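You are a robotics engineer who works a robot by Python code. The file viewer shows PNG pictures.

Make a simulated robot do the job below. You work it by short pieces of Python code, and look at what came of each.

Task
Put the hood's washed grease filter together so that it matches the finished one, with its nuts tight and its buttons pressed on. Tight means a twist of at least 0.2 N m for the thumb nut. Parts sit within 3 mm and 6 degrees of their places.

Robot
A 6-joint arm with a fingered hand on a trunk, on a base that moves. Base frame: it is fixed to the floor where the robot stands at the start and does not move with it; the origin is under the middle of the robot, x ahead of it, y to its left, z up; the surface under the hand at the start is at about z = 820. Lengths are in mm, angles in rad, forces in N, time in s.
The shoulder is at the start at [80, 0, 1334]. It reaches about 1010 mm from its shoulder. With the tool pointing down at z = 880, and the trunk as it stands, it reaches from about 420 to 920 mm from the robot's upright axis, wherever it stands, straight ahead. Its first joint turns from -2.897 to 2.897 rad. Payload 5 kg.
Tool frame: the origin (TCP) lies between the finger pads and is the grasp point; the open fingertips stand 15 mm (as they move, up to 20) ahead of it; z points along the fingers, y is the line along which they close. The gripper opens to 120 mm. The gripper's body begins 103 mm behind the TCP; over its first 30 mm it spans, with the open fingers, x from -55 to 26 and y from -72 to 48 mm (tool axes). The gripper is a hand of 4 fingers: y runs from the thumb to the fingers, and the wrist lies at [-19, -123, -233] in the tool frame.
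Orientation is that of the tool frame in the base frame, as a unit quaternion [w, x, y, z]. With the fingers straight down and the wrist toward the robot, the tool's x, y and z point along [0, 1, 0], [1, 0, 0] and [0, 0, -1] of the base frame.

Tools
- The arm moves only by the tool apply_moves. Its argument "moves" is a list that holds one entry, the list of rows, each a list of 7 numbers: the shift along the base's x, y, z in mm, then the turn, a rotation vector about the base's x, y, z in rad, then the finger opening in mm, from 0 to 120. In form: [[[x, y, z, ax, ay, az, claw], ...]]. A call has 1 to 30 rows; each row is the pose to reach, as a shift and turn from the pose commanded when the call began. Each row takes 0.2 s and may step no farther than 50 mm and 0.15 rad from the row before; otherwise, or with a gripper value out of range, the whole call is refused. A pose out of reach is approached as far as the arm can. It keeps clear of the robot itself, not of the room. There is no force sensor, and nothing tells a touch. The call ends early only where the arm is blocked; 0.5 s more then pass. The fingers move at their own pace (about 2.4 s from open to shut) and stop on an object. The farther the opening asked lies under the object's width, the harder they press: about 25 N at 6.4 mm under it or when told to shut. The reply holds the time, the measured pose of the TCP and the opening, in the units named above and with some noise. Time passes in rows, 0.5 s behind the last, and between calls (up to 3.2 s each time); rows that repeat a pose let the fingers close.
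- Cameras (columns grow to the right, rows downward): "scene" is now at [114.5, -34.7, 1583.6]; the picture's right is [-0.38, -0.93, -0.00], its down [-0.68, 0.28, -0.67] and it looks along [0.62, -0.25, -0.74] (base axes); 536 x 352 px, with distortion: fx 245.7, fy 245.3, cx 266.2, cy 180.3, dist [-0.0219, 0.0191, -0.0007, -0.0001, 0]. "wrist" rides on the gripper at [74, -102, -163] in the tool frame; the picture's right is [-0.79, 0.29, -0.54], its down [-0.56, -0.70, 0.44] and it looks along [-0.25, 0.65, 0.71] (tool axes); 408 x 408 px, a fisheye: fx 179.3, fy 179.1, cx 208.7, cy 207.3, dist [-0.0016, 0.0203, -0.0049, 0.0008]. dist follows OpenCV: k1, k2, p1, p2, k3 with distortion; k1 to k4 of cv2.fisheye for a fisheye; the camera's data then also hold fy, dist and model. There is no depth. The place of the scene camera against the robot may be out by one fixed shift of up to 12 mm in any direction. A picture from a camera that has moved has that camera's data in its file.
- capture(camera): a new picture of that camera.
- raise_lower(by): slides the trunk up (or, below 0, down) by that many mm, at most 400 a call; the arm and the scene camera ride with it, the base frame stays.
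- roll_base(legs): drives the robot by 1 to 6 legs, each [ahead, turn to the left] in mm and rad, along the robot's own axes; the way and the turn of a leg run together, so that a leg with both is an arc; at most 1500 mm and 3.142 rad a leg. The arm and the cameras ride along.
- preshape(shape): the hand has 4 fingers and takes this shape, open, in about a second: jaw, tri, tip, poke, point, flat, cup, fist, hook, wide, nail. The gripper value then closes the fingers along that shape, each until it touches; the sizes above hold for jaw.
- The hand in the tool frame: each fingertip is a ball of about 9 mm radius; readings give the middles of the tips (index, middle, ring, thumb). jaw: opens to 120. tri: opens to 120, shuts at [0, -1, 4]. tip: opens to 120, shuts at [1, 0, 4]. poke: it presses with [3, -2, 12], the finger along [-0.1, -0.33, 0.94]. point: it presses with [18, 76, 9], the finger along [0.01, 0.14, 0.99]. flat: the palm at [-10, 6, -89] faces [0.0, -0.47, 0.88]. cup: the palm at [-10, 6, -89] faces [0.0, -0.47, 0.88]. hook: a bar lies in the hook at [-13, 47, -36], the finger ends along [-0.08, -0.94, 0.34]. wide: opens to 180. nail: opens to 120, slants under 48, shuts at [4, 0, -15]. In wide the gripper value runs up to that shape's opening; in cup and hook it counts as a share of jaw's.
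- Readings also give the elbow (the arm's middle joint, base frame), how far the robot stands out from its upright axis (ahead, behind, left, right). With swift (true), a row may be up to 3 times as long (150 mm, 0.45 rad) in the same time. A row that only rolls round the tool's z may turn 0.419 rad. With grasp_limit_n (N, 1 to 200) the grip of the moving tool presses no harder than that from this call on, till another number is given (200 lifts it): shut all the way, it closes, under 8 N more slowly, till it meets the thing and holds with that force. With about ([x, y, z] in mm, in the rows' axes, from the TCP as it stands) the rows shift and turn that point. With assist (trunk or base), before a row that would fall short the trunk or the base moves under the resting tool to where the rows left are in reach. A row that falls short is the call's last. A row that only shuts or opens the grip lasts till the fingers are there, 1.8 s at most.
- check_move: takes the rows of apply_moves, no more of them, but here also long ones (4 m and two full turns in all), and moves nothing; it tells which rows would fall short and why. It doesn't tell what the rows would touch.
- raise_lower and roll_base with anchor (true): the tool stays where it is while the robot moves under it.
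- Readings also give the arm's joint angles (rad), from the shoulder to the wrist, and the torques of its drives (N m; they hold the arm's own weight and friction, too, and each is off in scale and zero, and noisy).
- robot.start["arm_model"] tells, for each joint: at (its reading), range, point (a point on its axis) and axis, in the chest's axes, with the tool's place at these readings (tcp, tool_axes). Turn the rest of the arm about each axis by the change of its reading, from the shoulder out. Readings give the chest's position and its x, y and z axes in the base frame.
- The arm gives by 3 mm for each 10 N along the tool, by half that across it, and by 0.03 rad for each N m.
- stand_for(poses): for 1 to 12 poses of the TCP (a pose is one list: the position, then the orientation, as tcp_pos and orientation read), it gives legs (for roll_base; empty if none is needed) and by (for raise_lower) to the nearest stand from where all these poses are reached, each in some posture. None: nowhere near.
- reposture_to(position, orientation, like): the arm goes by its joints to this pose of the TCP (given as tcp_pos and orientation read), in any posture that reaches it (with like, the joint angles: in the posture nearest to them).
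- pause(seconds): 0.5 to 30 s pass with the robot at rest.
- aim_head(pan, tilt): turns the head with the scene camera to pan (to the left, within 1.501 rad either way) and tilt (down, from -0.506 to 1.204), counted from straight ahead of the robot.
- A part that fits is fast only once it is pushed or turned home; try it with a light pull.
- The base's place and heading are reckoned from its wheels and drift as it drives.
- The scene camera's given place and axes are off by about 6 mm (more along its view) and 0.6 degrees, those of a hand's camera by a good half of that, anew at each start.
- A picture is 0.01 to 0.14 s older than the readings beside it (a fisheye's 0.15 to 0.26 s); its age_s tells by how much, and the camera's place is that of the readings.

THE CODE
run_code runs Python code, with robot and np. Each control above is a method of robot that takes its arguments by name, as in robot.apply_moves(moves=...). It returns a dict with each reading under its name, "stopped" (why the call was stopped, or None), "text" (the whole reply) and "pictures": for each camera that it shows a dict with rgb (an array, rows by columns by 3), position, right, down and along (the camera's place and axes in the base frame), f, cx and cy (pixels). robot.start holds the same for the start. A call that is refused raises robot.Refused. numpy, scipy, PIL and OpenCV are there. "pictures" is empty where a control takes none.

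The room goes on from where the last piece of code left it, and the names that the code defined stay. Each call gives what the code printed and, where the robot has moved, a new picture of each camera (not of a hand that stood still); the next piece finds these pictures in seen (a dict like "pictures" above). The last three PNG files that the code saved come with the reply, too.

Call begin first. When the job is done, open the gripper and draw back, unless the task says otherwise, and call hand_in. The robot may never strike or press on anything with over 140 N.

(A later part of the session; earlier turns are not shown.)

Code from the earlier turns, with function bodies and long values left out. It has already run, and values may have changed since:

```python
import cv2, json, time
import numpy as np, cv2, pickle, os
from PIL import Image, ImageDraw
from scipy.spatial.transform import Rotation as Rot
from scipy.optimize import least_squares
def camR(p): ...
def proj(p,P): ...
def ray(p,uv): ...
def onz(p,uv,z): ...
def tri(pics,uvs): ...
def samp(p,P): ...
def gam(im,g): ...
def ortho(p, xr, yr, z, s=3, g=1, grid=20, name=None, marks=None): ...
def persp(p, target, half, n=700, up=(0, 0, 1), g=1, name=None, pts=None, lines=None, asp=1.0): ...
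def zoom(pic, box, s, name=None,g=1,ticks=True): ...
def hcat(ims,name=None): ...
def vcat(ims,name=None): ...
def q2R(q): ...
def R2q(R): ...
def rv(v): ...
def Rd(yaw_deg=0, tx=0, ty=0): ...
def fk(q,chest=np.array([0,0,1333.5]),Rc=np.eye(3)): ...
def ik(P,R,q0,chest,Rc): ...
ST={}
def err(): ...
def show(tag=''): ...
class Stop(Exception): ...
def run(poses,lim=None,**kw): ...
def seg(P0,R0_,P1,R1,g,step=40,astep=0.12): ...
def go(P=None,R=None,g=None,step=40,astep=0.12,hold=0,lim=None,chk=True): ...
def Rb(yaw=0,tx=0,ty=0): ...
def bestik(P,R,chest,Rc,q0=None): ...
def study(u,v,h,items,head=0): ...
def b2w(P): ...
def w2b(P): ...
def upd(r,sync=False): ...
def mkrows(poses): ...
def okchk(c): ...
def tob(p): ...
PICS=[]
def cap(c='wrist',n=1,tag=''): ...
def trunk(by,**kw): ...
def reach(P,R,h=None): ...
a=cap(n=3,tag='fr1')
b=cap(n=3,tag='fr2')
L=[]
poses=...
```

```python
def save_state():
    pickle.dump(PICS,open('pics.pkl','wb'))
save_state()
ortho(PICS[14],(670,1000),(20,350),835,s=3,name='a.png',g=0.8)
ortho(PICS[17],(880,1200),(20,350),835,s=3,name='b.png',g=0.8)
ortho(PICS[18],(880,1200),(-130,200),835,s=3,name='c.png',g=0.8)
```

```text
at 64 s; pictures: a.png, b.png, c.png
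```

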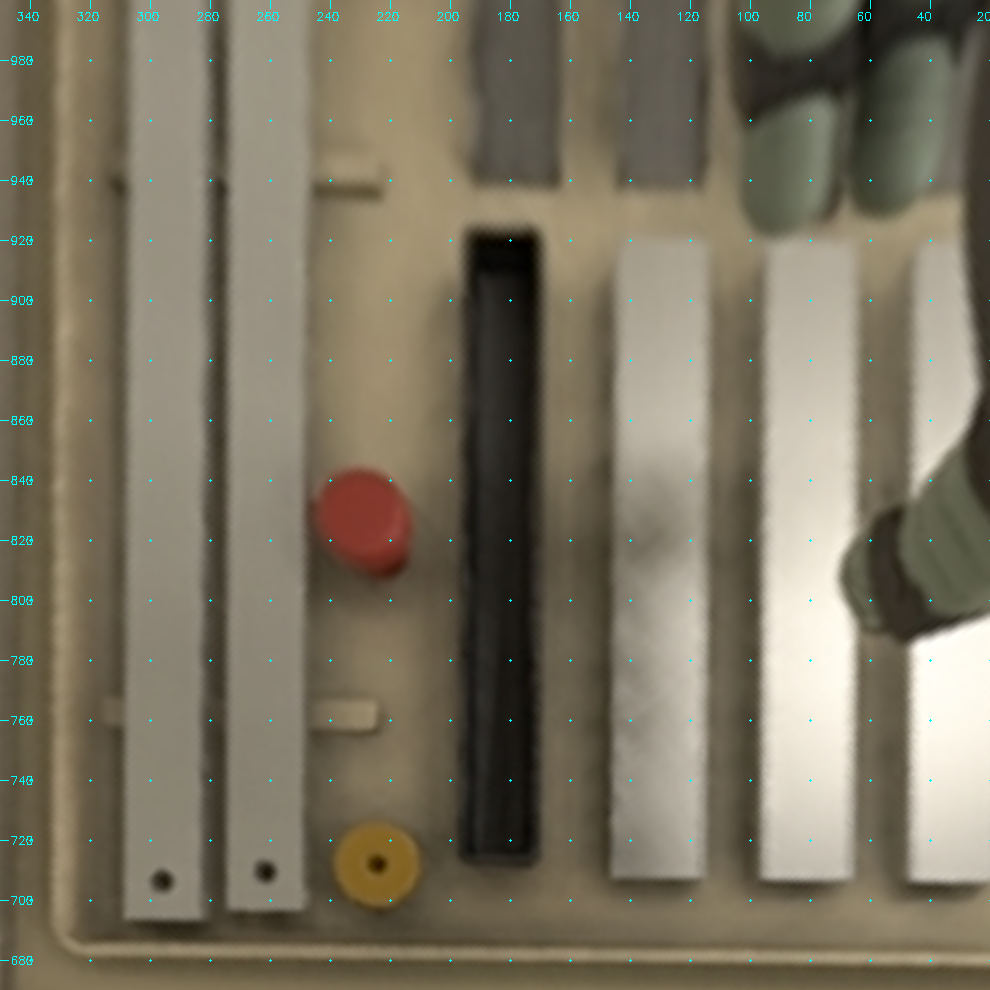

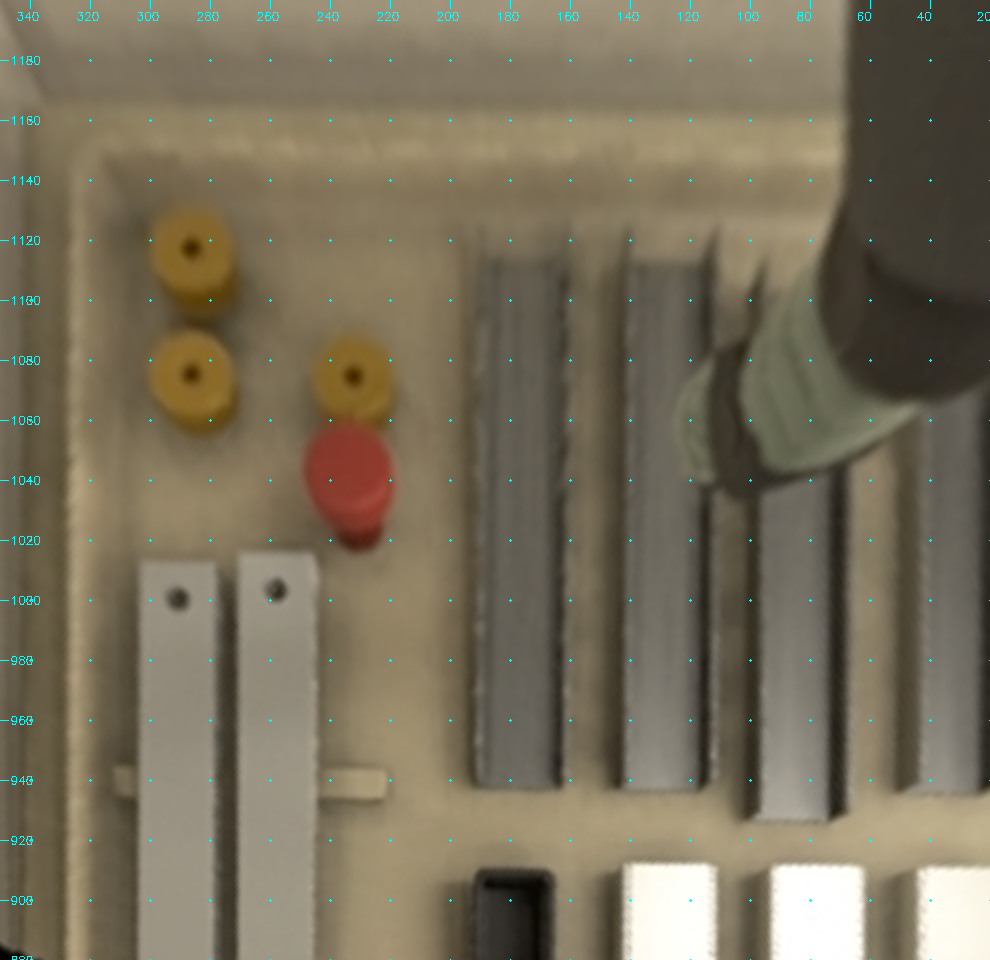

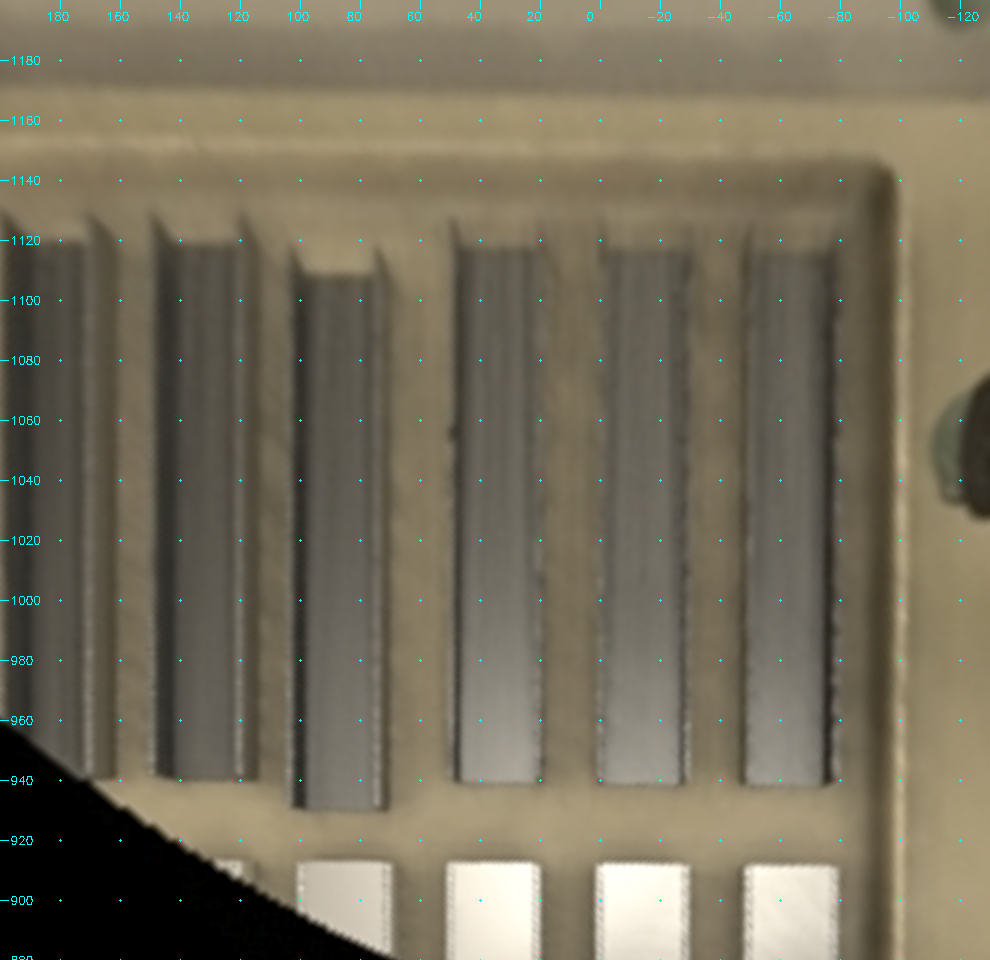

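```python
lib5=r'''
from scipy import ndimage as ndi
def handmask():
    m=np.zeros((408,408),np.uint8)
    cv2.circle(m,(208,207),198,1,-1)
    cv2.fillPoly(m,[np.array([(270,152),(240,168),(215,190),(198,215),(205,230),(222,240),(212,260),(180,268),(183,288),(215,300),(250,296),(298,262),(325,310),(365,340),(408,300),(408,200),(380,203),(345,178)])],0)
    return m
HM=handmask()
def vis(p,P,m=HM):
    uv=proj(p,P)
    if p['cam']!='wrist': return (uv[...,0]>3)&(uv[...,0]<532)&(uv[...,1]>3)&(uv[...,1]<348)
    i=np.clip(np.round(uv).astype(int),0,407)
    return m[i[...,1],i[...,0]]>0
def patch(p,C,h,s=4):
    a=np.arange(h,-h-1e-6,-1/s)
    X,Y=np.meshgrid(C[0]+a,C[1]+a,indexing='ij')
    G=np.stack([X,Y,np.full_like(X,C[2])],-1)
    return samp(p,G),G
def blob(p,C,r,sign,srch=6,s=4):
    im,G=patch(p,C,srch+3*r,s); g=im.astype(float).mean(2)
    d=sign*(ndi.gaussian_filter(g,r*0.6*s)-ndi.gaussian_filter(g,r*1.1*s))
    m=np.hypot(G[...,0]-C[0],G[...,1]-C[1])<=srch
    d2=np.where(m,d,-1e9); i=np.unravel_index(d2.argmax(),d.shape)
    w=np.clip(d-0.8*d[i],0,None)*(np.hypot(G[...,0]-G[i][0],G[...,1]-G[i][1])<r)
    if w.sum()==0: return G[i],0
    return (G*w[...,None]).sum((0,1))/w.sum(),d[i]
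def fixcam(p,x,dp=None):
    # x: shift in the tool frame (mm), turn in the tool frame (deg), focal scale, cx, cy
    q=dict(p); R=p['R']; D=R@rv(np.radians(x[3:6]))@R.T
    q['position']=p['position']+R@x[:3]
    if dp is not None:
        q['position']=q['position']+dp[:3]; D=rv(np.radians(dp[3:6]))@D
    for k in ('right','down','along'): q[k]=D@p[k]
    if len(x)>6: q['f']=p['f']*(1+x[6]/100);q['fy']=p['fy']*(1+x[6]/100)
    if len(x)>7: q['cx']=p['cx']+x[7];q['cy']=p['cy']+x[8]
    return q
'''
open('lib5.py','w').write(lib5); exec(lib5)
F=dict(b1n=([706,295,838],3,-1),b2n=([709,261,838],3,-1),b1f=([1001,291,838],3,-1),b2f=([1004,258,838],3,-1),n1=([712,224,843],2.2,-1),n2=([1070,286,843],2.2,-1),n3=([1110,285,843],2.2,-1),n4=([1070,232,843],2.2,-1),
 pinL=([762,-217,864],4,1),pinR=([745,-505,864],4,1),fFL=([946,-181,876],2.2,-1),fFR=([944,-472,876],2.2,-1),fBL=([1138,-181,876],2.2,-1))
WP=[p for p in PICS if p['cam']=='wrist']
def sheet(F,WP,fix=lambda p:p,h=14,name='a.png',maxd=420):
    rows=[];obs=[]
    for k,(C,r,sg) in F.items():
        row=[]
        for p0 in WP:
            p=fix(p0)
            C=np.array(C,float)
            if not vis(p,C) or np.linalg.norm(C-p['position'])>maxd: continue
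            X,sc=blob(p,C,r,sg)
            im,G=patch(p,C,h,3); im=gam(im,0.7).copy()
            cv2.drawMarker(im,(int(round((C[1]+h-X[1])*3)),int(round((C[0]+h-X[0])*3))),(255,0,255),cv2.MARKER_CROSS,5,1)
            cv2.putText(im,'%s %d'%(k,p['id']),(1,10),0,0.35,(0,255,255)); cv2.putText(im,'%.0f'%sc,(1,82),0,0.35,(0,255,255)); row.append(im); obs.append((k,p['id'],proj(p,X),sc))
        if row: rows.append(hcat(row))
    vcat(rows,name); return obs
obs=sheet(F,WP)
```

```text
at 64 s; pictures: a.png
```

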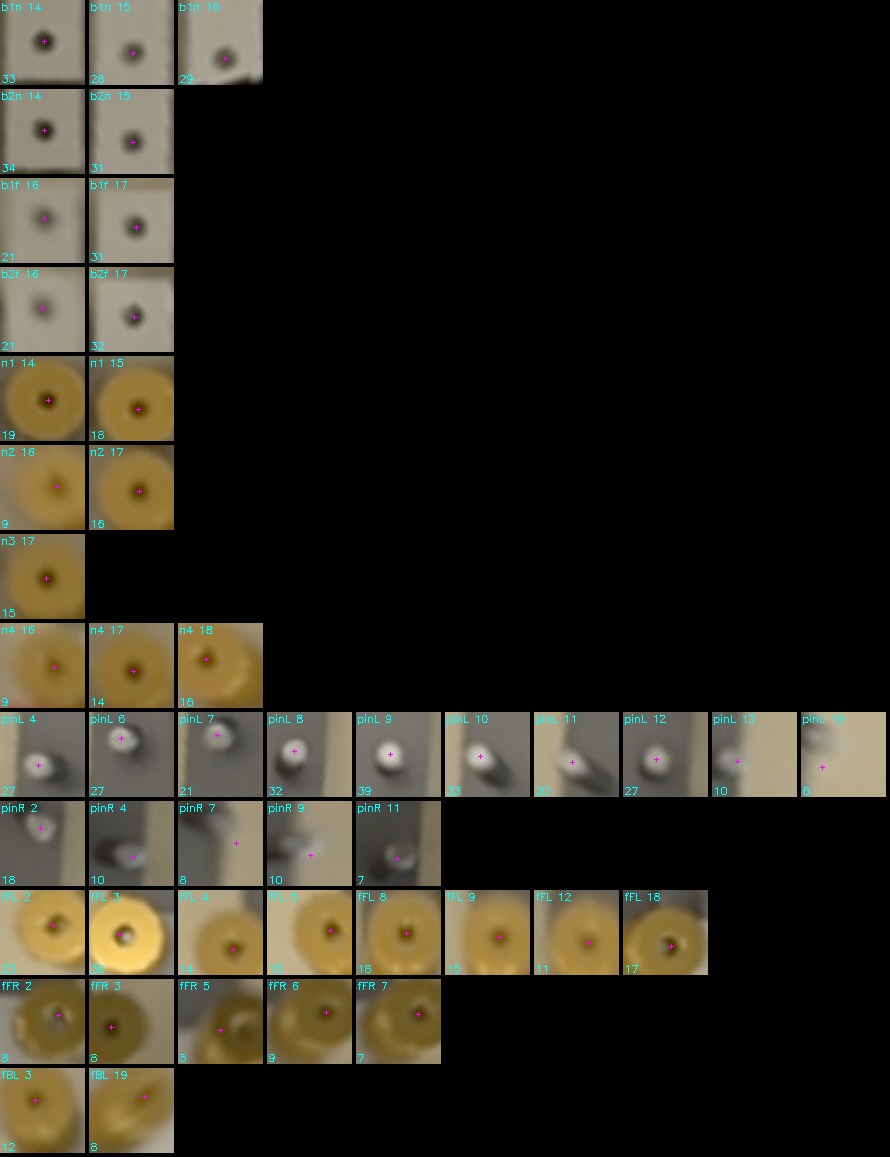

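```python
bad={('pinL',13),('pinL',19),('pinR',7),('pinR',9),('pinR',11),('fFR',5),('fFL',3),('fFR',2)}
def BA(obs,F,nx=6,sp=0.4,sa=0.08,verbose=True):
    ks=[k for k in F if sum(o[0]==k for o in obs)>=2]; ob=[o for o in obs if o[0] in ks]
    ids=sorted({o[1] for o in ob})
    def un(z): return z[:nx],z[nx:nx+3*len(ks)].reshape(-1,3),z[nx+3*len(ks):].reshape(-1,6)
    def f(z):
        x,X,D=un(z); cams={i:fixcam(PICS[i],x,D[j]) for j,i in enumerate(ids)}
        r=[(proj(cams[i],X[ks.index(k)])-uv)/0.3 for k,i,uv,sc in ob]
        return np.r_[np.ravel(r),(D/np.array([sp]*3+[sa]*3)).ravel(),x/np.array([4,4,4,.5,.5,.5,1,1,1])[:nx]]
    z0=np.r_[np.zeros(nx),np.ravel([F[k][0] for k in ks]),np.zeros(6*len(ids))].astype(float)
    s=least_squares(f,z0,loss='soft_l1',f_scale=2); x,X,D=un(s.x)
    cov=np.linalg.inv(s.jac.T@s.jac); sd=np.sqrt(np.diag(cov))
    print('cost',s.cost,'x',x,'sd',sd[:nx])
    if verbose:
        for j,k in enumerate(ks): print(k,X[j],sd[nx+3*j:nx+3*j+3])
        r=s.fun[:2*len(ob)].reshape(-1,2)*0.3
        print('rms',r.std(),[(o[0],o[1],e.round(1).tolist()) for o,e in zip(ob,r) if np.abs(e).max()>0.6])
        print({i:d.round(2).tolist() for i,d in zip(ids,D)})
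    return x,dict(zip(ks,X)),dict(zip(ids,D))
ob=[o for o in obs if (o[0],o[1]) not in bad]
x9,_,_=BA(ob,F,9,verbose=False)
x6,X,D=BA(ob,F,6)
```

```text
cost 52.571908718260005 x [-2.19  7.82  5.79  0.56 -0.48 -0.37 -0.98 -0.07 -0.52] sd [1.35 2.04 2.76 0.28 0.28 0.19 0.74 0.9  0.93]
cost 53.73425360462872 x [-2.01  5.57  3.93  0.67 -0.43 -0.4 ] sd [1.26 1.3  2.12 0.24 0.22 0.13]
b1n [707.45 287.62 839.29] [0.85 1.39 3.2 ]
b2n [710.58 252.92 843.76] [0.78 1.81 4.58]
b1f [998.12 283.04 842.44] [1.83 1.61 3.44]
b2f [1000.42  251.58  843.55] [1.66 1.21 3.19]
n1 [713.21 217.17 845.7 ] [0.73 1.28 4.43]
n2 [1070.    279.55  841.3 ] [2.68 1.64 3.58]
n4 [1069.5   227.88  841.98] [1.61 0.97 2.61]
pinL [ 763.4  -217.87  858.69] [0.49 0.5  1.97]
pinR [ 746.63 -514.12  851.79] [1.01 1.64 3.93]
fFL [ 946.15 -188.38  869.16] [0.68 0.76 2.1 ]
fFR [ 951.1  -487.91  857.6 ] [1.82 2.96 4.22]
fBL [1139.54 -184.32  873.42] [1.2  1.13 2.21]
rms 0.26167767626146576 [('fFL', 4, [0.8, 0.1]), ('fFL', 5, [-0.7, -0.1]), ('fFL', 18, [-0.6, -0.0]), ('fFR', 3, [1.1, 0.2])]
{2: [-0.73, -0.17, 0.13, -0.06, 0.2, 0.07], 3: [-0.1, -0.49, 0.32, -0.22, 0.01, -0.03], 4: [1.74, 0.31, 0.0, 0.11, -0.21, -0.09], 5: [-0.1, 0.48, 0.17, 0.1, -0.01, 0.08], 6: [-0.2, -0.29, -0.42, -0.02, 0.07, -0.01], 7: [0.16, 0.07, -0.1, 0.02, -0.02, 0.09], 8: [-0.02, -0.13, 0.01, -0.02, 0.0, -0.01], 9: [-0.2, -0.03, 0.05, -0.0, 0.02, -0.04], 10: [0.22, 0.03, 0.12, 0.02, -0.05, -0.02], 11: [0.01, -0.11, -0.08, -0.03, 0.0, -0.01], 12: [0.1, -0.06, 0.09, -0.01, -0.04, -0.03], 14: [-0.09, 0.06, 0.01, 0.01, 0.02, 0.01], 15: [0.1, -0.21, -0.13, -0.06, -0.02, -0.01], 16: [-0.11, 0.33, 0.14, 0.08, 0.03, 0.03], 17: [0.1, -0.09, 0.05, -0.01, -0.02, -0.02], 18: [-0.09, 0.35, -0.49, 0.09, 0.03, -0.01], 19: [0.03, -0.0, 0.03, -0.01, -0.01, 0.01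]}
at 64 s; pictures: none, as the robot has not moved
```

```python
for p in WP:
    R=p['R']; 
    P,Rf,_=fk(p['q'],p['chest'],ST['Rc'])
    print(p['id'],R.T@(p['position']-p['P']),(R.T@p['along']*100),'fk',P-p['P'],np.degrees(Rot.from_matrix(Rf@R.T).as_rotvec()),p['chest'],p['age_s'])
for i in range(4):
    upd(robot.pause(seconds=0.5)); p=tob(robot.capture(camera='wrist')['pictures']['wrist']); print(ST['r']['tcp_pos'],ST['r']['orientation'],p['position'],ST['q'],ST['tq'],ST['chest'])
```

```text
1 [  74.   -103.13 -165.27] [-25.16  65.25  71.48] fk [-0.35 -0.02  1.31] [-0.1   0.09  0.03] [ 234.66  -42.66 1333.4 ] 0.238
2 [  73.93 -101.77 -164.15] [-24.96  65.42  71.4 ] fk [ 0.53  2.1  -0.17] [ 0.05 -0.03  0.1 ] [ 234.45  -42.19 1333.1 ] 0.222
3 [  74.98 -101.62 -161.36] [-25.44  65.49  71.15] fk [ 0.21  0.96 -2.01] [ 0.02 -0.07 -0.04] [ 234.41  -42.   1333.1 ] 0.248
4 [  73.79 -103.15 -163.89] [-24.88  65.48  71.37] fk [-0.63  0.01 -1.36] [0.12 0.   0.13] [ 234.07  -42.79 1418.3 ] 0.222
5 [  73.9  -102.15 -164.35] [-25.4   65.39  71.27] fk [ 0.27 -0.47  0.29] [-0.   -0.07 -0.01] [ 234.03  -42.59 1418.3 ] 0.226
6 [  75.3  -103.03 -164.66] [-25.09  65.37  71.4 ] fk [-0.21 -0.07  0.03] [-0.04 -0.04 -0.08] [ 234.32  -42.53 1418.3 ] 0.235
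7 [  75.36 -102.86 -164.09] [-25.35  65.15  71.49] fk [1.93 0.3  1.14] [-0.03 -0.09 -0.03] [ 234.3   -42.43 1418.3 ] 0.224
8 [  74.53 -102.27 -164.23] [-25.05  65.35  71.43] fk [ 0.02  1.09 -0.35] [0.07 0.03 0.05] [ 234.2   -42.45 1418.3 ] 0.248
9 [  73.75 -101.5  -165.06] [-25.11  65.31  71.44] fk [ 0.03 -1.08  1.04] [-0.01 -0.08  0.03] [ 234.33  -43.55 1418.6 ] 0.221
10 [  73.09 -102.36 -161.5 ] [-25.13  65.31  71.43] fk [-0.43 -0.4  -0.37] [ 0.06  0.06 -0.08] [ 234.44  -42.6  1419.3 ] 0.227
11 [  74.74 -101.37 -163.23] [-25.17  65.48  71.27] fk [-0.17 -0.76 -1.44] [-0.   -0.06 -0.06] [ 234.42  -43.94 1418.2 ] 0.249
12 [  73.67 -101.86 -164.37] [-25.03  65.41  71.37] fk [ 0.67 -0.97 -0.08] [-0.06 -0.13 -0.04] [ 234.22  -43.47 1418.3 ] 0.244
13 [  74.74 -101.52 -163.13] [-25.09  65.27  71.48] fk [-0.03 -0.7  -0.46] [ 0.04  0.   -0.1 ] [ 234.35  -43.13 1418.3 ] 0.248
14 [  72.96 -101.52 -163.43] [-25.13  65.47  71.29] fk [ 1.08 -1.33  0.37] [ 0.12 -0.05 -0.01] [ 234.34  -42.62 1418.4 ] 0.22
15 [  75.09 -101.19 -163.72] [-25.18  65.44  71.3 ] fk [-0.4  -0.05  0.27] [-0.04 -0.09  0.13] [ 234.29  -42.84 1418.4 ] 0.226
16 [  72.53 -101.19 -163.14] [-25.54  65.22  71.37] fk [-0.07  0.42 -0.73] [ 0.01  0.08 -0.15] [ 233.94  -43.12 1418.7 ] 0.239
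17 [  73.2  -102.32 -163.4 ] [-25.44  65.34  71.3 ] fk [-0.3  -0.41  0.6 ] [-0.04 -0.06  0.03] [ 233.96  -43.22 1418.3 ] 0.234
18 [  74.15 -101.45 -163.49] [-25.14  65.4   71.35] fk [-0.51 -0.82 -1.16] [ 0.06  0.05 -0.1 ] [ 233.98  -43.32 1418.3 ] 0.239
19 [  74.85 -100.36 -163.21] [-24.98  65.46  71.36] fk [ 1.31 -1.09 -0.47] [ 0.07 -0.07  0.15] [ 233.9   -43.43 1418.3 ] 0.245
[914.8, -256.3, 952.3] [0.084, 0.967, 0.239, 0.02] [ 924.46   86.71 1095.6 ] [-0.19  0.41  0.    1.57 -0.69 -1.51  0.93] [ 0.78 22.27 -1.4   8.07 -1.32  0.85 -0.05] [ 233.9   -43.43 1418.3 ]
[914.8, -256.3, 952.3] [0.084, 0.967, 0.239, 0.02] [ 924.46   86.71 1095.6 ] [-0.19  0.41  0.    1.57 -0.69 -1.51  0.93] [ 0.89 21.7  -1.36  8.24 -1.33  0.88 -0.03] [ 233.9   -43.43 1418.3 ]
[914.8, -256.3, 952.2] [0.084, 0.967, 0.239, 0.02] [ 924.36   86.69 1095.6 ] [-0.19  0.41  0.    1.57 -0.69 -1.51  0.93] [ 1.03 22.23 -0.99  8.14 -1.25  0.86 -0.12] [ 233.9   -43.43 1418.3 ]
[914.8, -256.3, 952.2] [0.084, 0.967, 0.239, 0.02] [ 924.36   86.69 1095.6 ] [-0.19  0.41  0.    1.57 -0.69 -1.51  0.93] [ 1.14 22.03 -0.98  8.64 -1.28  0.88  0.  ] [ 233.9   -43.43 1418.3 ]
at 66 s; pictures: scene, wrist
```

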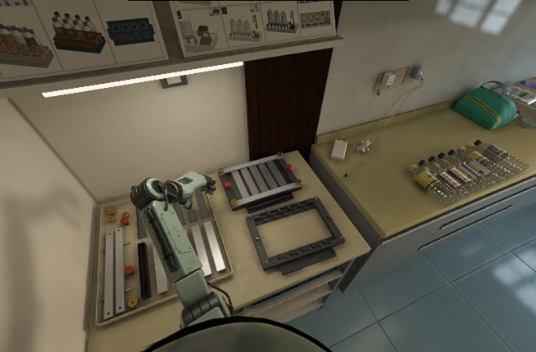

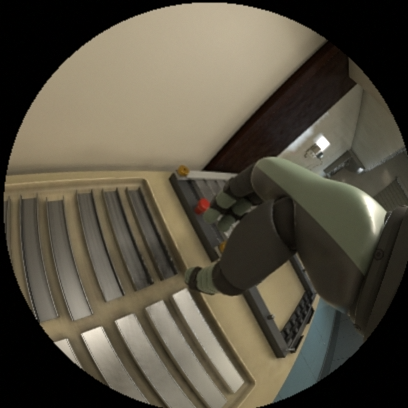

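```python
CT=np.mean([p['R'].T@(p['position']-p['P']) for p in WP],0)
CR=Rot.from_matrix([p['R'].T@camR(p).T for p in WP]).mean().as_matrix()
print(CT,CR)
def campose(p):
    R=camR(p).T@CR.T; return p['position']-R@CT,R
for p in WP:
    P,R=campose(p);Pf,Rf,_=fk(p['q'],p['chest'],ST['Rc'])
    print(p['id'],'cam-cmd',P-p['cP'],np.degrees(Rot.from_matrix(R@p['cR'].T).as_rotvec()),'read-cmd',p['P']-p['cP'],np.degrees(Rot.from_matrix(p['R']@p['cR'].T).as_rotvec()),'fk-cam',Pf-P)
```

```text
[  74.14 -101.93 -163.67] [[-0.79 -0.56 -0.25]
 [ 0.29 -0.7   0.65]
 [-0.54  0.44  0.71]]
1 cam-cmd [-1.48 -0.11  1.43] [0.   0.09 0.  ] read-cmd [0. 0. 0.] [0. 0. 0.] fk-cam [ 1.13  0.09 -0.17]
2 cam-cmd [0.47 0.04 1.35] [ 0.34  0.25 -0.19] read-cmd [ 0.19 -0.19  1.  ] [ 0.22  0.27 -0.24] fk-cam [ 0.26  1.87 -0.57]
3 cam-cmd [0.78 1.16 0.61] [-0.26 -0.02 -0.34] read-cmd [-0.1   0.86  2.4 ] [-0.16  0.11 -0.22] fk-cam [-0.66  0.66 -0.25]
4 cam-cmd [-0.9   0.76  1.17] [-0.    0.04  0.09] read-cmd [0.01 0.56 1.  ] [-0.09  0.07 -0.08] fk-cam [ 0.28 -0.18 -1.57]
5 cam-cmd [-1.22  0.18  1.4 ] [-0.05 -0.08 -0.34] read-cmd [-0.7   0.67  0.5 ] [ 0.07 -0.09 -0.25] fk-cam [ 0.79  0.02 -0.66]
6 cam-cmd [0.68 1.89 1.62] [ 0.36  0.06 -0.08] read-cmd [-0.2  0.4  0.7] [ 0.33  0.1  -0.1 ] fk-cam [-1.1  -1.56 -0.92]
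7 cam-cmd [0.15 1.6  0.02] [ 0.12  0.1  -0.2 ] read-cmd [-1.03  0.32 -0.2 ] [-0.    0.11 -0.05] fk-cam [ 0.75 -0.98  0.89]
8 cam-cmd [-0.53  0.62  1.25] [ 0.21  0.13 -0.16] read-cmd [-0.71 -0.14  0.9 ] [ 0.17  0.11 -0.24] fk-cam [-0.17  0.33 -0.72]
9 cam-cmd [ 0.37 -0.79  1.77] [ 0.    0.24 -0.17] read-cmd [ 0.11 -0.45  0.5 ] [-0.    0.16 -0.23] fk-cam [-0.23 -0.74 -0.26]
10 cam-cmd [ 0.47  0.31 -0.61] [0.07 0.03 0.04] read-cmd [1.04 1.23 1.7 ] [-0.    0.    0.08] fk-cam [0.15 0.52 1.9 ]
11 cam-cmd [-0.06 -0.11  2.12] [-0.19  0.22 -0.06] read-cmd [-0.57 -1.04  2.2 ] [-0.24  0.29 -0.05] fk-cam [-0.68 -1.69 -1.39]
12 cam-cmd [-1.14  0.25  2.48] [-0.02  0.32  0.03] read-cmd [-1.35  0.47  1.8 ] [-0.03  0.32 -0.08] fk-cam [ 0.46 -0.75 -0.79]
13 cam-cmd [-0.59  1.5   0.81] [ 0.01  0.29 -0.04] read-cmd [-0.77  0.66  1.6 ] [-0.11  0.23  0.01] fk-cam [-0.21 -1.54  0.33]
14 cam-cmd [0.21 0.05 0.77] [-0.15  0.05  0.  ] read-cmd [-0.61  1.01  0.9 ] [-0.19  0.13 -0.01] fk-cam [ 0.26 -0.37  0.51]
15 cam-cmd [-0.09  1.48  1.8 ] [-0.23  0.06 -0.12] read-cmd [0.19 0.25 1.6 ] [-0.21  0.15 -0.21] fk-cam [-0.12 -1.27  0.09]
16 cam-cmd [1.1  0.01 0.18] [-0.18  0.16 -0.03] read-cmd [-0.88  1.14  0.6 ] [-0.12  0.17  0.21] fk-cam [-2.05  1.55 -0.29]
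17 cam-cmd [-0.38 -0.1  -0.5 ] [-0.16  0.01 -0.15] read-cmd [-0.19  1.44 -0.3 ] [-0.05  0.04 -0.03] fk-cam [-0.11  1.13  0.82]
18 cam-cmd [0.65 0.35 0.51] [ 0.04 -0.06  0.11] read-cmd [0.1  0.26 0.6 ] [-0.01 -0.04  0.12] fk-cam [-1.06 -0.92 -1.07]
19 cam-cmd [0.16 0.36 2.09] [-0.02  0.16  0.04] read-cmd [-1.8   1.15  2.2 ] [ 0.02  0.12 -0.14] fk-cam [-0.65 -0.3  -0.36]
at 66 s; pictures: none, as the robot has not moved
```

```python
lib6=r'''
def best(p):
    # fused tool pose of a wrist picture
    Pc,Rc=campose(p); Pf,Rf,_=fk(p['q'],p['chest'],p.get('Rc',ST['Rc']))
    P=(Pc+p['P']+0.6*Pf)/2.6
    if p.get('free',True) and np.linalg.norm(p['cP']+BIAS-P)<2.5: P=0.6*P+0.4*(p['cP']+BIAS)
    R=Rot.from_matrix([Rc,p['R'],Rf]).mean().as_matrix()
    return P,R
BIAS=np.array([-0.2,0.45,1.0])
def mkcam(p,P,R,x):
    q=dict(p); Rc=R@rv(np.radians(x[3:6]))@CR
    q['position']=P+R@(CT+x[:3]); q['right'],q['down'],q['along']=Rc.T
    q['P']=P;q['R']=R
    if len(x)>6: q['f']=p['f']*(1+x[6]/100);q['fy']=p['fy']*(1+x[6]/100)
    if len(x)>7: q['cx']=p['cx']+x[7];q['cy']=p['cy']+x[8]
    return q
def cal(p,x=None,d=None):
    if x is None: x=XC
    if 'bP' not in p: p['bP'],p['bR']=best(p)
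    if d is None: d=p.get('d',np.zeros(6))
    return mkcam(p,p['bP']+d[:3],rv(np.radians(d[3:]))@p['bR'],x)
def look(n=3,tag='',wait=0.5):
    upd(robot.pause(seconds=wait)); p=cap('wrist',n,tag); p['Rc']=ST['Rc'].copy(); return p
'''
open('lib6.py','w').write(lib6); exec(lib6)
XC=x6.copy()
poses=[((900,-150,980),Rd(-20,-10)),((850,-300,925),Rd(0,-30)),((830,-450,925),Rd(-20,-30)),((760,-420,925),Rd(-80,-25)),((760,-360,925),Rd(-20,-25)),((760,-400,925),Rd(-20,15))]
for P,R in poses: print(P,reach(P,R))
```

```text
(900, -150, 980) e 0.0 q [ 0.15  0.23  1.94 -0.14 -1.35  0.16] el [ 442.  -65. 1031.] wr [ 742. -113. 1188.]
(850, -300, 925) e 0.0 q [ 0.71  0.1   1.73  0.83 -0.96 -0.89] el [ 373.  -96. 1017.] wr [ 627. -319. 1065.]
(830, -450, 925) e 0.0 q [ 0.85  0.2   1.59  0.68 -0.8  -0.72] el [ 392. -135. 1027.] wr [ 614. -392. 1065.]
(760, -420, 925) e 0.0 q [ 0.4   0.13  1.74 -0.89 -1.24  1.  ] el [ 397.  -81. 1020.] wr [ 704. -217. 1084.]
(760, -360, 925) e 0.0 q [ 0.81 -0.04  1.94  0.52 -0.94 -0.57] el [ 329.  -61. 1010.] wr [ 556. -306. 1084.]
(760, -400, 925) e 0.0 q [ 0.73  0.42  1.62  0.15 -1.68 -0.35] el [ 462. -181. 1063.] wr [ 698. -398. 1182.]
at 66 s; pictures: none, as the robot has not moved
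```

```python
L=[]
go(*poses[0])
go((850,-300,970),Rd(0,-30))
for P,R in poses[1:]:
    go(P,R); L.append(look(tag='fr'))
print([p['id'] for p in L]); save_state()
vcat([hcat([persp(cal(L[0]),(850,-250,840),60,n=700,g=0.55,asp=0.6),persp(cal(L[3]),(850,-250,840),60,n=700,g=0.55,asp=0.6)]),hcat([persp(cal(L[2]),(650,-450,840),70,n=700,g=0.55,asp=0.6),persp(cal(L[2]),(840,-470,840),60,n=700,g=0.55,asp=0.6)])],'a.png')
hcat([gam(p['rgb'],0.7) for p in L[:4]],'b.png')
```

```text
[20, 21, 22, 23, 24]
at 80 s; pictures: scene, wrist, a.png, b.png
```

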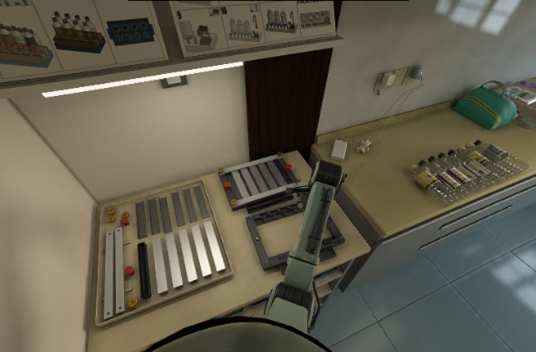

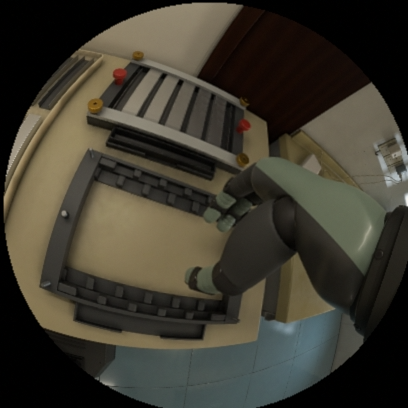

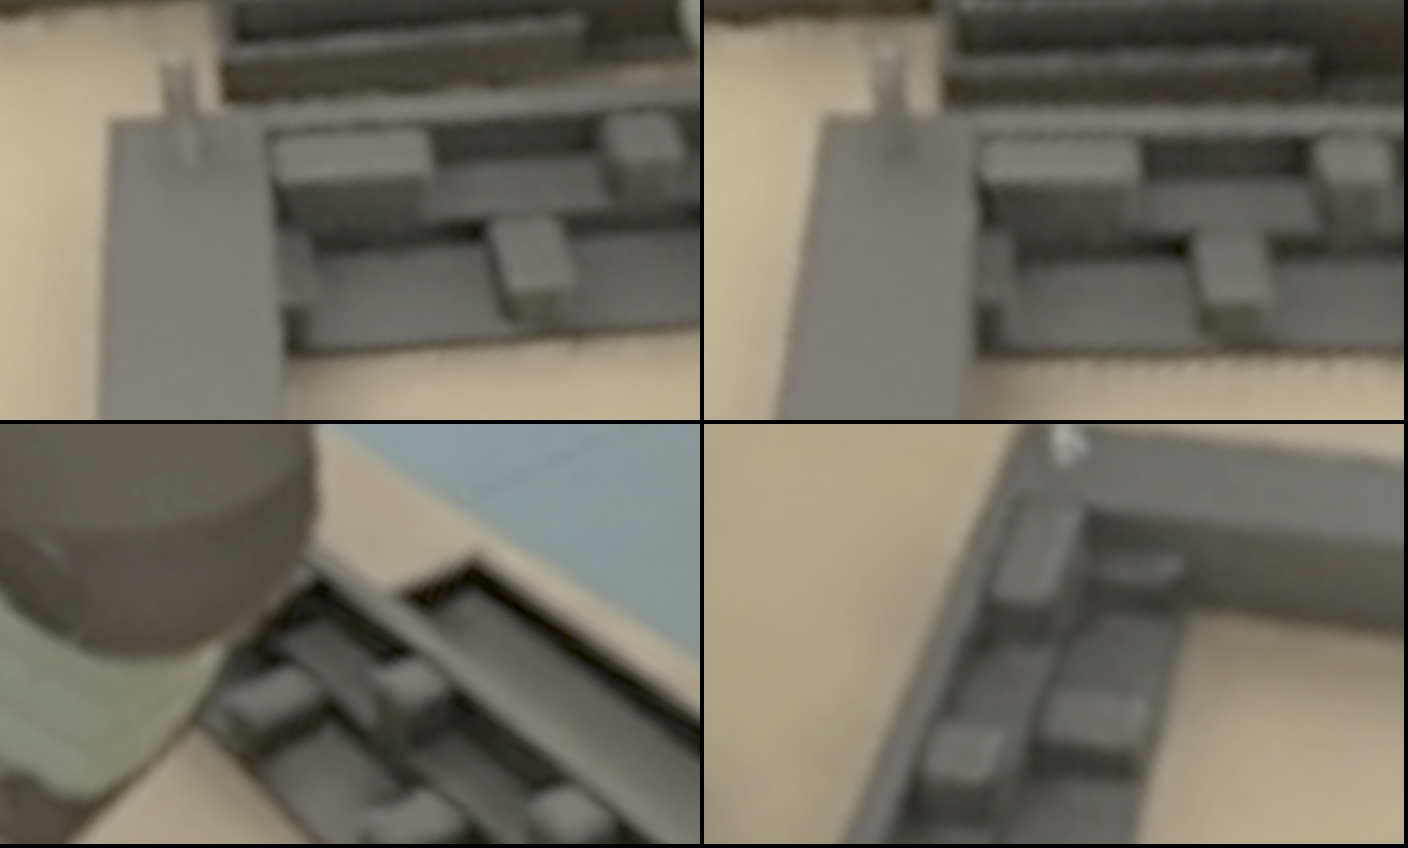

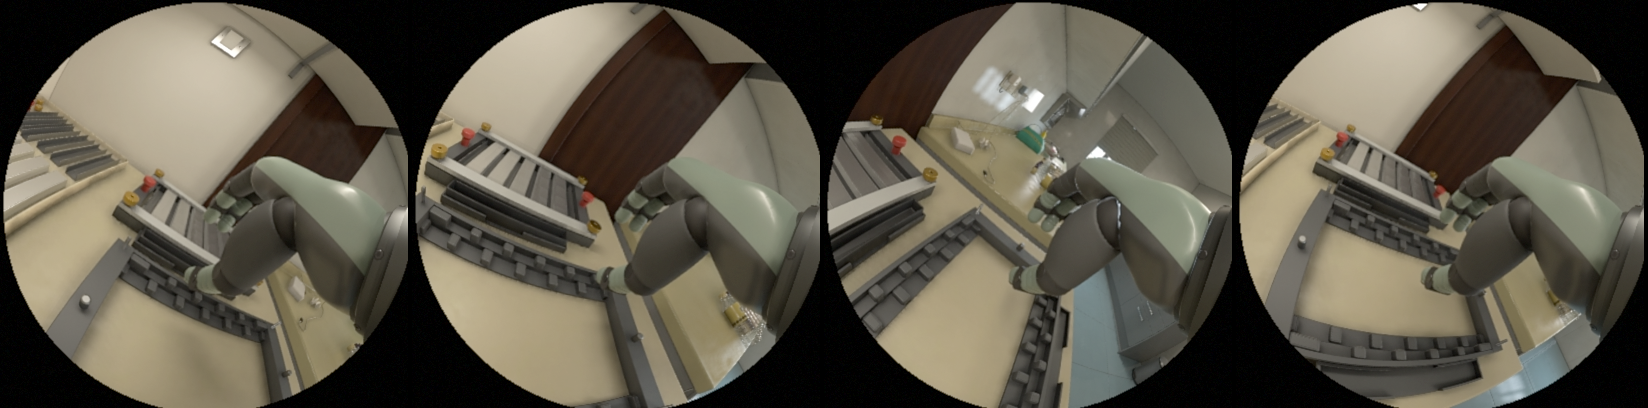

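```python
lib7=r'''
from scipy.spatial import cKDTree
def T(c,yaw=0,R=None): return (np.array(c,float),rv([0,0,np.radians(yaw)]) if R is None else R)
def box(t,x,y,z,use='all'): return (t[0],t[1],np.array([min(x),min(y),min(z)],float),np.array([max(x),max(y),max(z)],float),use)
EI=[]
for ax in range(3):
    o=[a for a in range(3) if a!=ax]
    for i in (0,1):
        for j in (0,1):
            a=[0,0,0];b=[0,0,0];a[o[0]]=b[o[0]]=i;a[o[1]]=b[o[1]]=j;b[ax]=1;EI.append((a,b))
EI=np.array(EI,float)
def edges(bx):
    c=np.array([b[0] for b in bx]);R=np.array([b[1] for b in bx]);lo=np.array([b[2] for b in bx]);hi=np.array([b[3] for b in bx])
    L=lo[:,None,None,:]+EI[None]*(hi-lo)[:,None,None,:]
    return (np.einsum('bij,bekj->beki',R,L)+c[:,None,None,:]).reshape(-1,2,3)
def cast(bx,O,Dr):
    t=np.full(len(Dr),1e9);idb=np.full(len(Dr),-1);fc=np.full(len(Dr),-1);pl=np.zeros(len(Dr))
    for k,(c,R,lo,hi,u) in enumerate(bx):
        o=(O-c)@R;d=Dr@R;d=np.where(np.abs(d)<1e-9,1e-9,d)
        t0=(lo-o)/d;t1=(hi-o)/d;tn=np.minimum(t0,t1);a=tn.argmax(1);tN=tn.max(1);tF=np.maximum(t0,t1).min(1)
        h=(tN<tF)&(tN>0)&(tN<t-1e-6);t[h]=tN[h];idb[h]=k;fc[h]=a[h]
    return t,idb,fc
def gray(p):
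    if 'gray' not in p: p['gray']=p['rgb'].astype(np.float32).mean(2)
    return p['gray']
def samples(p,bx,sp=2.5,mask=None,sep=2.2,endm=1.5,maxd=480):
    E=edges(bx);ei=[];tt=[]
    uvE=proj(p,E);ln=np.linalg.norm(uvE[:,0]-uvE[:,1],axis=1)
    for i in range(len(E)):
        n=int((ln[i]-2*endm)/sp)+1
        if ln[i]<2*endm or n>300: continue
        t=(np.arange(n)-(n-1)/2)*sp/ln[i]+0.5; ei+=[i]*n; tt+=list(t)
    ei=np.array(ei,int);tt=np.array(tt)
    P=E[ei,0]+(E[ei,1]-E[ei,0])*tt[:,None]
    dist=np.linalg.norm(P-p['position'],axis=1)
    ok=vis(p,P,HM if mask is None else mask)&(dist<maxd)&np.array([bx[i//12][4] is not None for i in ei],bool)
    ei,tt,P,dist=ei[ok],tt[ok],P[ok],dist[ok]
    if len(ei)==0: return ei,tt,np.zeros((0,2)),np.zeros((0,2)),np.zeros(0,bool),np.zeros(0,bool)
    t,_,_=cast(bx,p['position'],(P-p['position'])/dist[:,None]); ok=t>dist-0.15
    ei,tt,P=ei[ok],tt[ok],P[ok]
    uv=proj(p,P);d=(E[ei,1]-E[ei,0]);d/=np.linalg.norm(d,axis=1)[:,None]
    tg=proj(p,P+d*0.5)-uv;tg/=np.linalg.norm(tg,axis=1)[:,None];nm=np.c_[-tg[:,1],tg[:,0]]
    def face(o):
        r=ray(p,uv+nm*o);t,b,f=cast(bx,p['position'],r);H=p['position']+r*t[:,None]
        N=np.array([bx[i][1][:,j] if i>=0 else np.zeros(3) for i,j in zip(b,f)]).reshape(-1,3)
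        return b,N,np.where(b>=0,(H*N).sum(1),0)
    def same(a,b): return (np.abs(a[1]-b[1]).max(1)<0.02)&(np.abs(a[2]-b[2])<0.2)
    a1,a2,b1,b2=face(0.1),face(sep),face(-0.1),face(-sep)
    real=~same(a1,b1);clean=same(a1,a2)&same(b1,b2)
    sil=(a1[0]<0)|(b1[0]<0)
    return ei[real],tt[real],uv[real],nm[real],clean[real],sil[real]
def find(p,uv,nm,rng=2.0,thr=3):
    g=gray(p);o=np.arange(-rng-0.5,rng+0.51,0.25);tg=np.c_[nm[:,1],-nm[:,0]]
    pr=0
    for k in (-0.8,0,0.8):
        Q=(uv[:,None,:]+nm[:,None,:]*o[None,:,None]+tg[:,None,:]*k).astype(np.float32)
        pr=pr+ndi.map_coordinates(g,[Q[...,1],Q[...,0]],order=3,mode='nearest')/3
    d=np.abs(pr[:,4:]-pr[:,:-4]);oo=o[2:-2]
    i=(d*np.exp(-0.5*(oo/(rng*1.2))**2)).argmax(1);r=np.arange(len(i))
    for _ in range(3):
        j=np.clip(i,1,len(oo)-2); i=np.where(d[r,j+1]>d[r,j],j+1,np.where(d[r,j-1]>d[r,j],j-1,j))
    ok=(i>0)&(i<len(oo)-1);i=np.clip(i,1,len(oo)-2)
    a,b,c=d[r,i-1],d[r,i],d[r,i+1];ok&=(b>=a)&(b>=c)&(b>thr)
    off=oo[i]+0.25*np.clip(0.5*(a-c)/(a-2*b+c-1e-9),-1,1)
    return uv+nm*off[:,None],b,ok
def overlay(p,bx,target,half,n=700,g=0.6,asp=0.7,up=(0,0,1),mask=None,extra=None,name=None):
    im=persp(p,target,half,n,up=up,g=g,asp=asp)
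    target=np.asarray(target,float); a=target-p['position']; D=np.linalg.norm(a); a/=D
    r=np.cross(a,up); r/=np.linalg.norm(r); d=np.cross(a,r); m=im.shape[0]
    ei,tt,uv,nm,cl,sil=samples(p,bx,sp=1.2,endm=0.1,mask=np.ones((408,408),np.uint8) if mask is None else mask,maxd=2000)
    q=ray(p,uv) if len(uv) else np.zeros((0,3))
    cols=[(0,255,0)]*len(q)
    if extra is not None: q=np.r_[q,np.asarray(extra)-p['position']]; cols+=[(255,0,255)]*len(extra)
    k=D/(q@a)
    for x,y,c in zip((q@r)*k*n/2/half+n/2,(q@d)*k*n/2/half+m/2,cols):
        if 0<=x<n-1 and 0<=y<m-1: im[int(round(y)),int(round(x))]=c
    if name: Image.fromarray(im).save(name)
    return im
FP=dict(u=755.5,v=-363,yaw=-3.2,z0=820,a=111,b=160,bi=134,h=28,xo=67,x1=89,x2=105,h1=4,h2=16,d1=14,d2=26,w1=10,w2=10,xd1=71,xd2=93,pitch=42,ta=138,tb=98,th=12,tg=28,tw=2,tf=2)
def framebx(f,full=True):
    t=T([f['u'],f['v'],f['z0']],f['yaw']);o=[];pt=f['pitch']
    for s in (1,-1):
        o.append(box(t,(-f['a'],f['a']),(s*f['bi'],s*f['b']),(0,f['h'])))
        o.append(box(t,(s*f['x2'],s*f['a']),(-f['bi'],f['bi']),(0,f['h'])))
        o.append(box(t,(s*f['x1'],s*f['x2']),(-f['bi'],f['bi']),(0,f['h2'])))
        o.append(box(t,(s*f['xo'],s*f['x1']),(-f['bi'],f['bi']),(0,f['h1'])))
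        for k in range(-2,3): o.append(box(t,(s*f['xd1'],s*f['x1']),(k*pt-f['w1']/2,k*pt+f['w1']/2),(f['h1'],f['d1'])))
        for k in (-1.5,-.5,.5,1.5): o.append(box(t,(s*f['xd2'],s*f['x2']),(k*pt-f['w2']/2,k*pt+f['w2']/2),(f['h2'],f['d2'])))
        for e in (1,-1):
            o.append(box(t,(s*f['xd1'],s*f['x1']),(e*(3*pt-f['w1']/2),e*f['bi']),(f['h1'],f['d1'])))
            o.append(box(t,(s*f['xd2'],s*f['x2']),(e*(2.5*pt-f['w2']/2),e*f['bi']),(f['h2'],f['d2'])))
    o.append(box(t,(-f['ta'],-f['a']),(-f['tb'],f['tb']),(0,f['tf'])))
    for e in (1,-1):
        o.append(box(t,(-f['ta'],-f['a']),(e*f['tb'],e*(f['tb']-f['tw'])),(0,f['th'])))
        o.append(box(t,(-f['ta'],-f['ta']+f['tw']),(e*f['tb'],e*f['tg']),(0,f['th'])))
    return o
'''
open('lib7.py','w').write(lib7); exec(lib7)
bx=framebx(FP)
vcat([hcat([overlay(cal(PICS[i]),bx,(755,-363,840),200,n=750,up=(1,0,0.01)) for i in ii]) for ii in [(5,10),(6,23)]],'a.png')
```

```text
at 80 s; pictures: a.png
```

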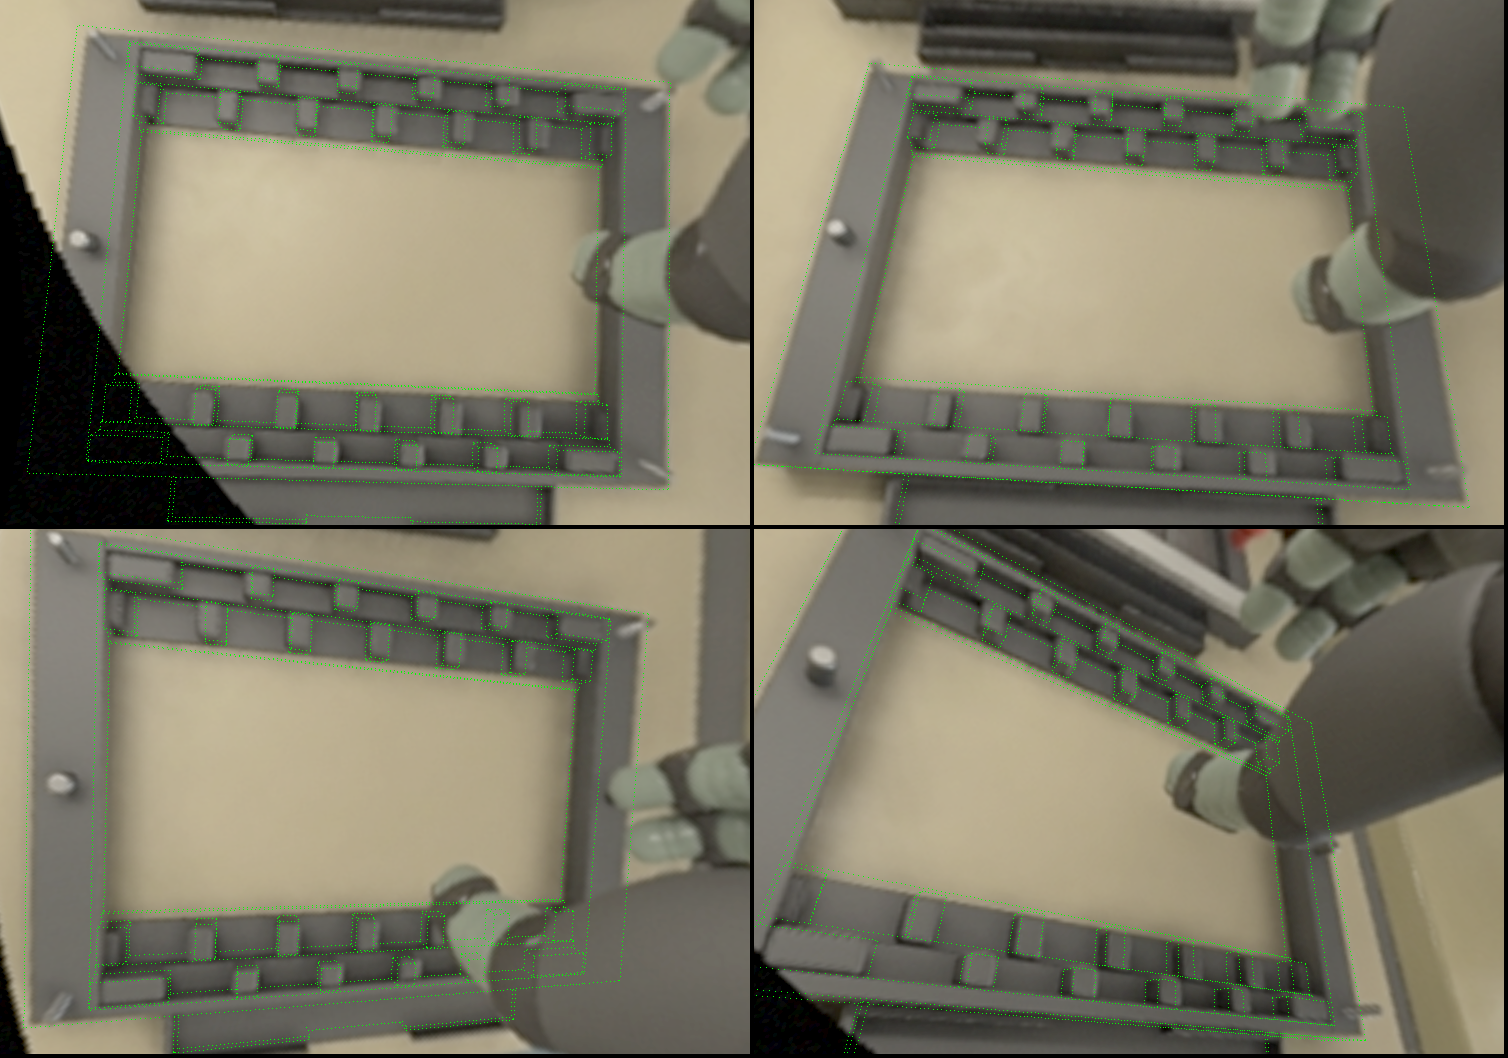

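```python
lib8=r'''
def fit(scene,par,free,pics,x=None,freex=0,sp=0.45,sa=0.06,rngs=(4,3,2,1.5,1.5),silonly=2,prior=None,verbose=True,masks=None,thr=4,useclean=True,store=False,sep=2.2,maxd=480,sig=0.25):
    par=dict(par);par0=dict(par);x=np.array(XC if x is None else x,float);x0=x.copy();D=np.zeros((len(pics),6));nf=len(free);N=nf+freex+6*len(pics)
    if prior is None: prior={}
    for it,rng in enumerate(rngs):
        bx=scene(par);M=[]
        for j,p in enumerate(pics):
            gray(p);c=cal(p,x,D[j]);ei,tt,uv,nm,cl,sil=samples(c,bx,mask=None if masks is None else masks[j],sep=sep,maxd=maxd)
            k=cl.copy() if useclean else np.ones(len(ei),bool)
            if it<silonly: k=sil
            ei,tt,uv,nm=ei[k],tt[k],uv[k],nm[k]
            if len(ei): 
                q,st,ok=find(c,uv,nm,rng,thr);M.append((ei[ok],tt[ok],q[ok],nm[ok],st[ok]))
            else: M.append((ei,tt,uv,nm,tt))
        for gn in range(3):
            E=edges(scene(par));dE=[]
            for k in free:
                pp=dict(par);pp[k]+=0.01;dE.append((edges(scene(pp))-E)/0.01)
            H=np.zeros((N,N));b=np.zeros(N);rs=[]
            for j,p in enumerate(pics):
                ei,tt,q,nm,st=M[j]
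                if len(ei)==0: rs.append(np.zeros(0)); continue
                pt=lambda E:E[ei,0]+(E[ei,1]-E[ei,0])*tt[:,None]
                P=pt(E);c=cal(p,x,D[j]);res=lambda c,P:((proj(c,P)-q)*nm).sum(1)
                r=res(c,P);J=np.zeros((len(r),N))
                G=np.stack([(res(c,P+e*0.01)-r)/0.01 for e in np.eye(3)],1)
                for i in range(nf): J[:,i]=(G*pt(dE[i])).sum(1)
                for i in range(freex):
                    xx=x.copy();xx[i]+=0.01;J[:,nf+i]=(res(cal(p,xx,D[j]),P)-r)/0.01
                for i in range(6):
                    dd=D[j].copy();dd[i]+=0.01;J[:,nf+freex+6*j+i]=(res(cal(p,x,dd),P)-r)/0.01
                sc=max(0.3,rng*0.22);w=np.clip(st/15,0.2,1)/(1+(r/sc)**2)/sig**2/4
                H+=J.T@(J*w[:,None]);b-=J.T@(r*w);rs.append(r)
            pw=np.r_[[1/prior.get(k,(0,5))[1]**2 for k in free],1/np.array([5,5,5,.7,.7,.7,1,1,1])[:freex]**2,np.tile([1/sp**2]*3+[1/sa**2]*3,len(pics))]
            pv=np.r_[[par[k]-(prior[k][0] if k in prior else par0[k]) for k in free],x[:freex],D.ravel()]
            H+=np.diag(pw);b-=pw*pv;s=np.linalg.solve(H,b)
            for i,k in enumerate(free): par[k]+=s[i]
            x[:freex]+=s[nf:nf+freex];D+=s[nf+freex:].reshape(-1,6)
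    sd=np.sqrt(np.diag(np.linalg.inv(H)))
    if verbose:
        print(' '.join('%s=%.2f(%.2f)'%(k,par[k],sd[i]) for i,k in enumerate(free)))
        if freex: print('x',x,sd[nf:nf+freex])
        for j,p in enumerate(pics):
            if verbose>1 or len(pics)<5: print(p['id'],len(rs[j]),'%.2f'%(np.median(np.abs(rs[j])) if len(rs[j]) else 0),D[j])
        print('D rms',D.std(0),'med',np.median(np.abs(np.concatenate(rs))))
    if store:
        for j,p in enumerate(pics): p['d']=D[j].copy()
    return par,x,D
'''
open('lib8.py','w').write(lib8); exec(lib8)
FR=[PICS[i] for i in (2,4,5,6,7,8,9,10,11,12,20,21,22,23,24)]
t0=time.time()
FP2,xx,D=fit(framebx,FP,['u','v','yaw','z0','a','b','bi','h','xo'],FR,freex=6,rngs=(5,4,3,2,1.5),silonly=9,verbose=2,thr=10)
print(time.time()-t0)
```

```text
u=755.30(0.22) v=-363.31(0.23) yaw=-3.05(0.08) z0=826.34(0.55) a=107.38(0.08) b=155.93(0.10) bi=128.70(0.08) h=20.69(0.12) xo=68.06(0.04)
x [-3.12  5.47  8.52  0.29 -0.41 -0.2 ] [0.3  0.3  0.56 0.04 0.04 0.08]
2 176 0.11 [-2.71  1.92 -0.4   0.11  0.1   0.07]
4 334 0.08 [ 0.86  1.45  0.14  0.09 -0.05  0.  ]
5 312 0.25 [ 0.26  2.67  0.21  0.13 -0.02  0.27]
6 316 0.09 [-0.49  0.35 -0.16 -0.01 -0.02 -0.05]
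7 329 0.12 [ 0.14 -0.    0.13  0.03  0.01 -0.08]
8 253 0.12 [ 0.85 -1.78 -0.11 -0.04 -0.04 -0.  ]
9 331 0.11 [-0.19 -2.22 -0.2  -0.08 -0.02 -0.01]
10 312 0.09 [ 1.33  0.25 -0.53  0.01 -0.02 -0.03]
11 305 0.09 [ 0.11  0.4  -0.16  0.   -0.04  0.02]
12 319 0.10 [-0.26 -2.72 -0.54 -0.08 -0.02  0.  ]
20 212 0.09 [-0.87 -1.5   0.52 -0.11  0.05 -0.04]
21 211 0.14 [-0.57  0.94 -0.06  0.04 -0.   -0.09]
22 256 0.14 [-0.24  0.72  0.34  0.06 -0.03 -0.08]
23 280 0.13 [ 1.24 -0.48  0.76 -0.06  0.01 -0.03]
24 312 0.09 [ 0.54  0.   -0.    0.01 -0.04 -0.03]
D rms [0.97 1.47 0.35 0.07 0.04 0.08] med 0.10939146273367129
11.390578031539917
at 80 s; pictures: none, as the robot has not moved
```

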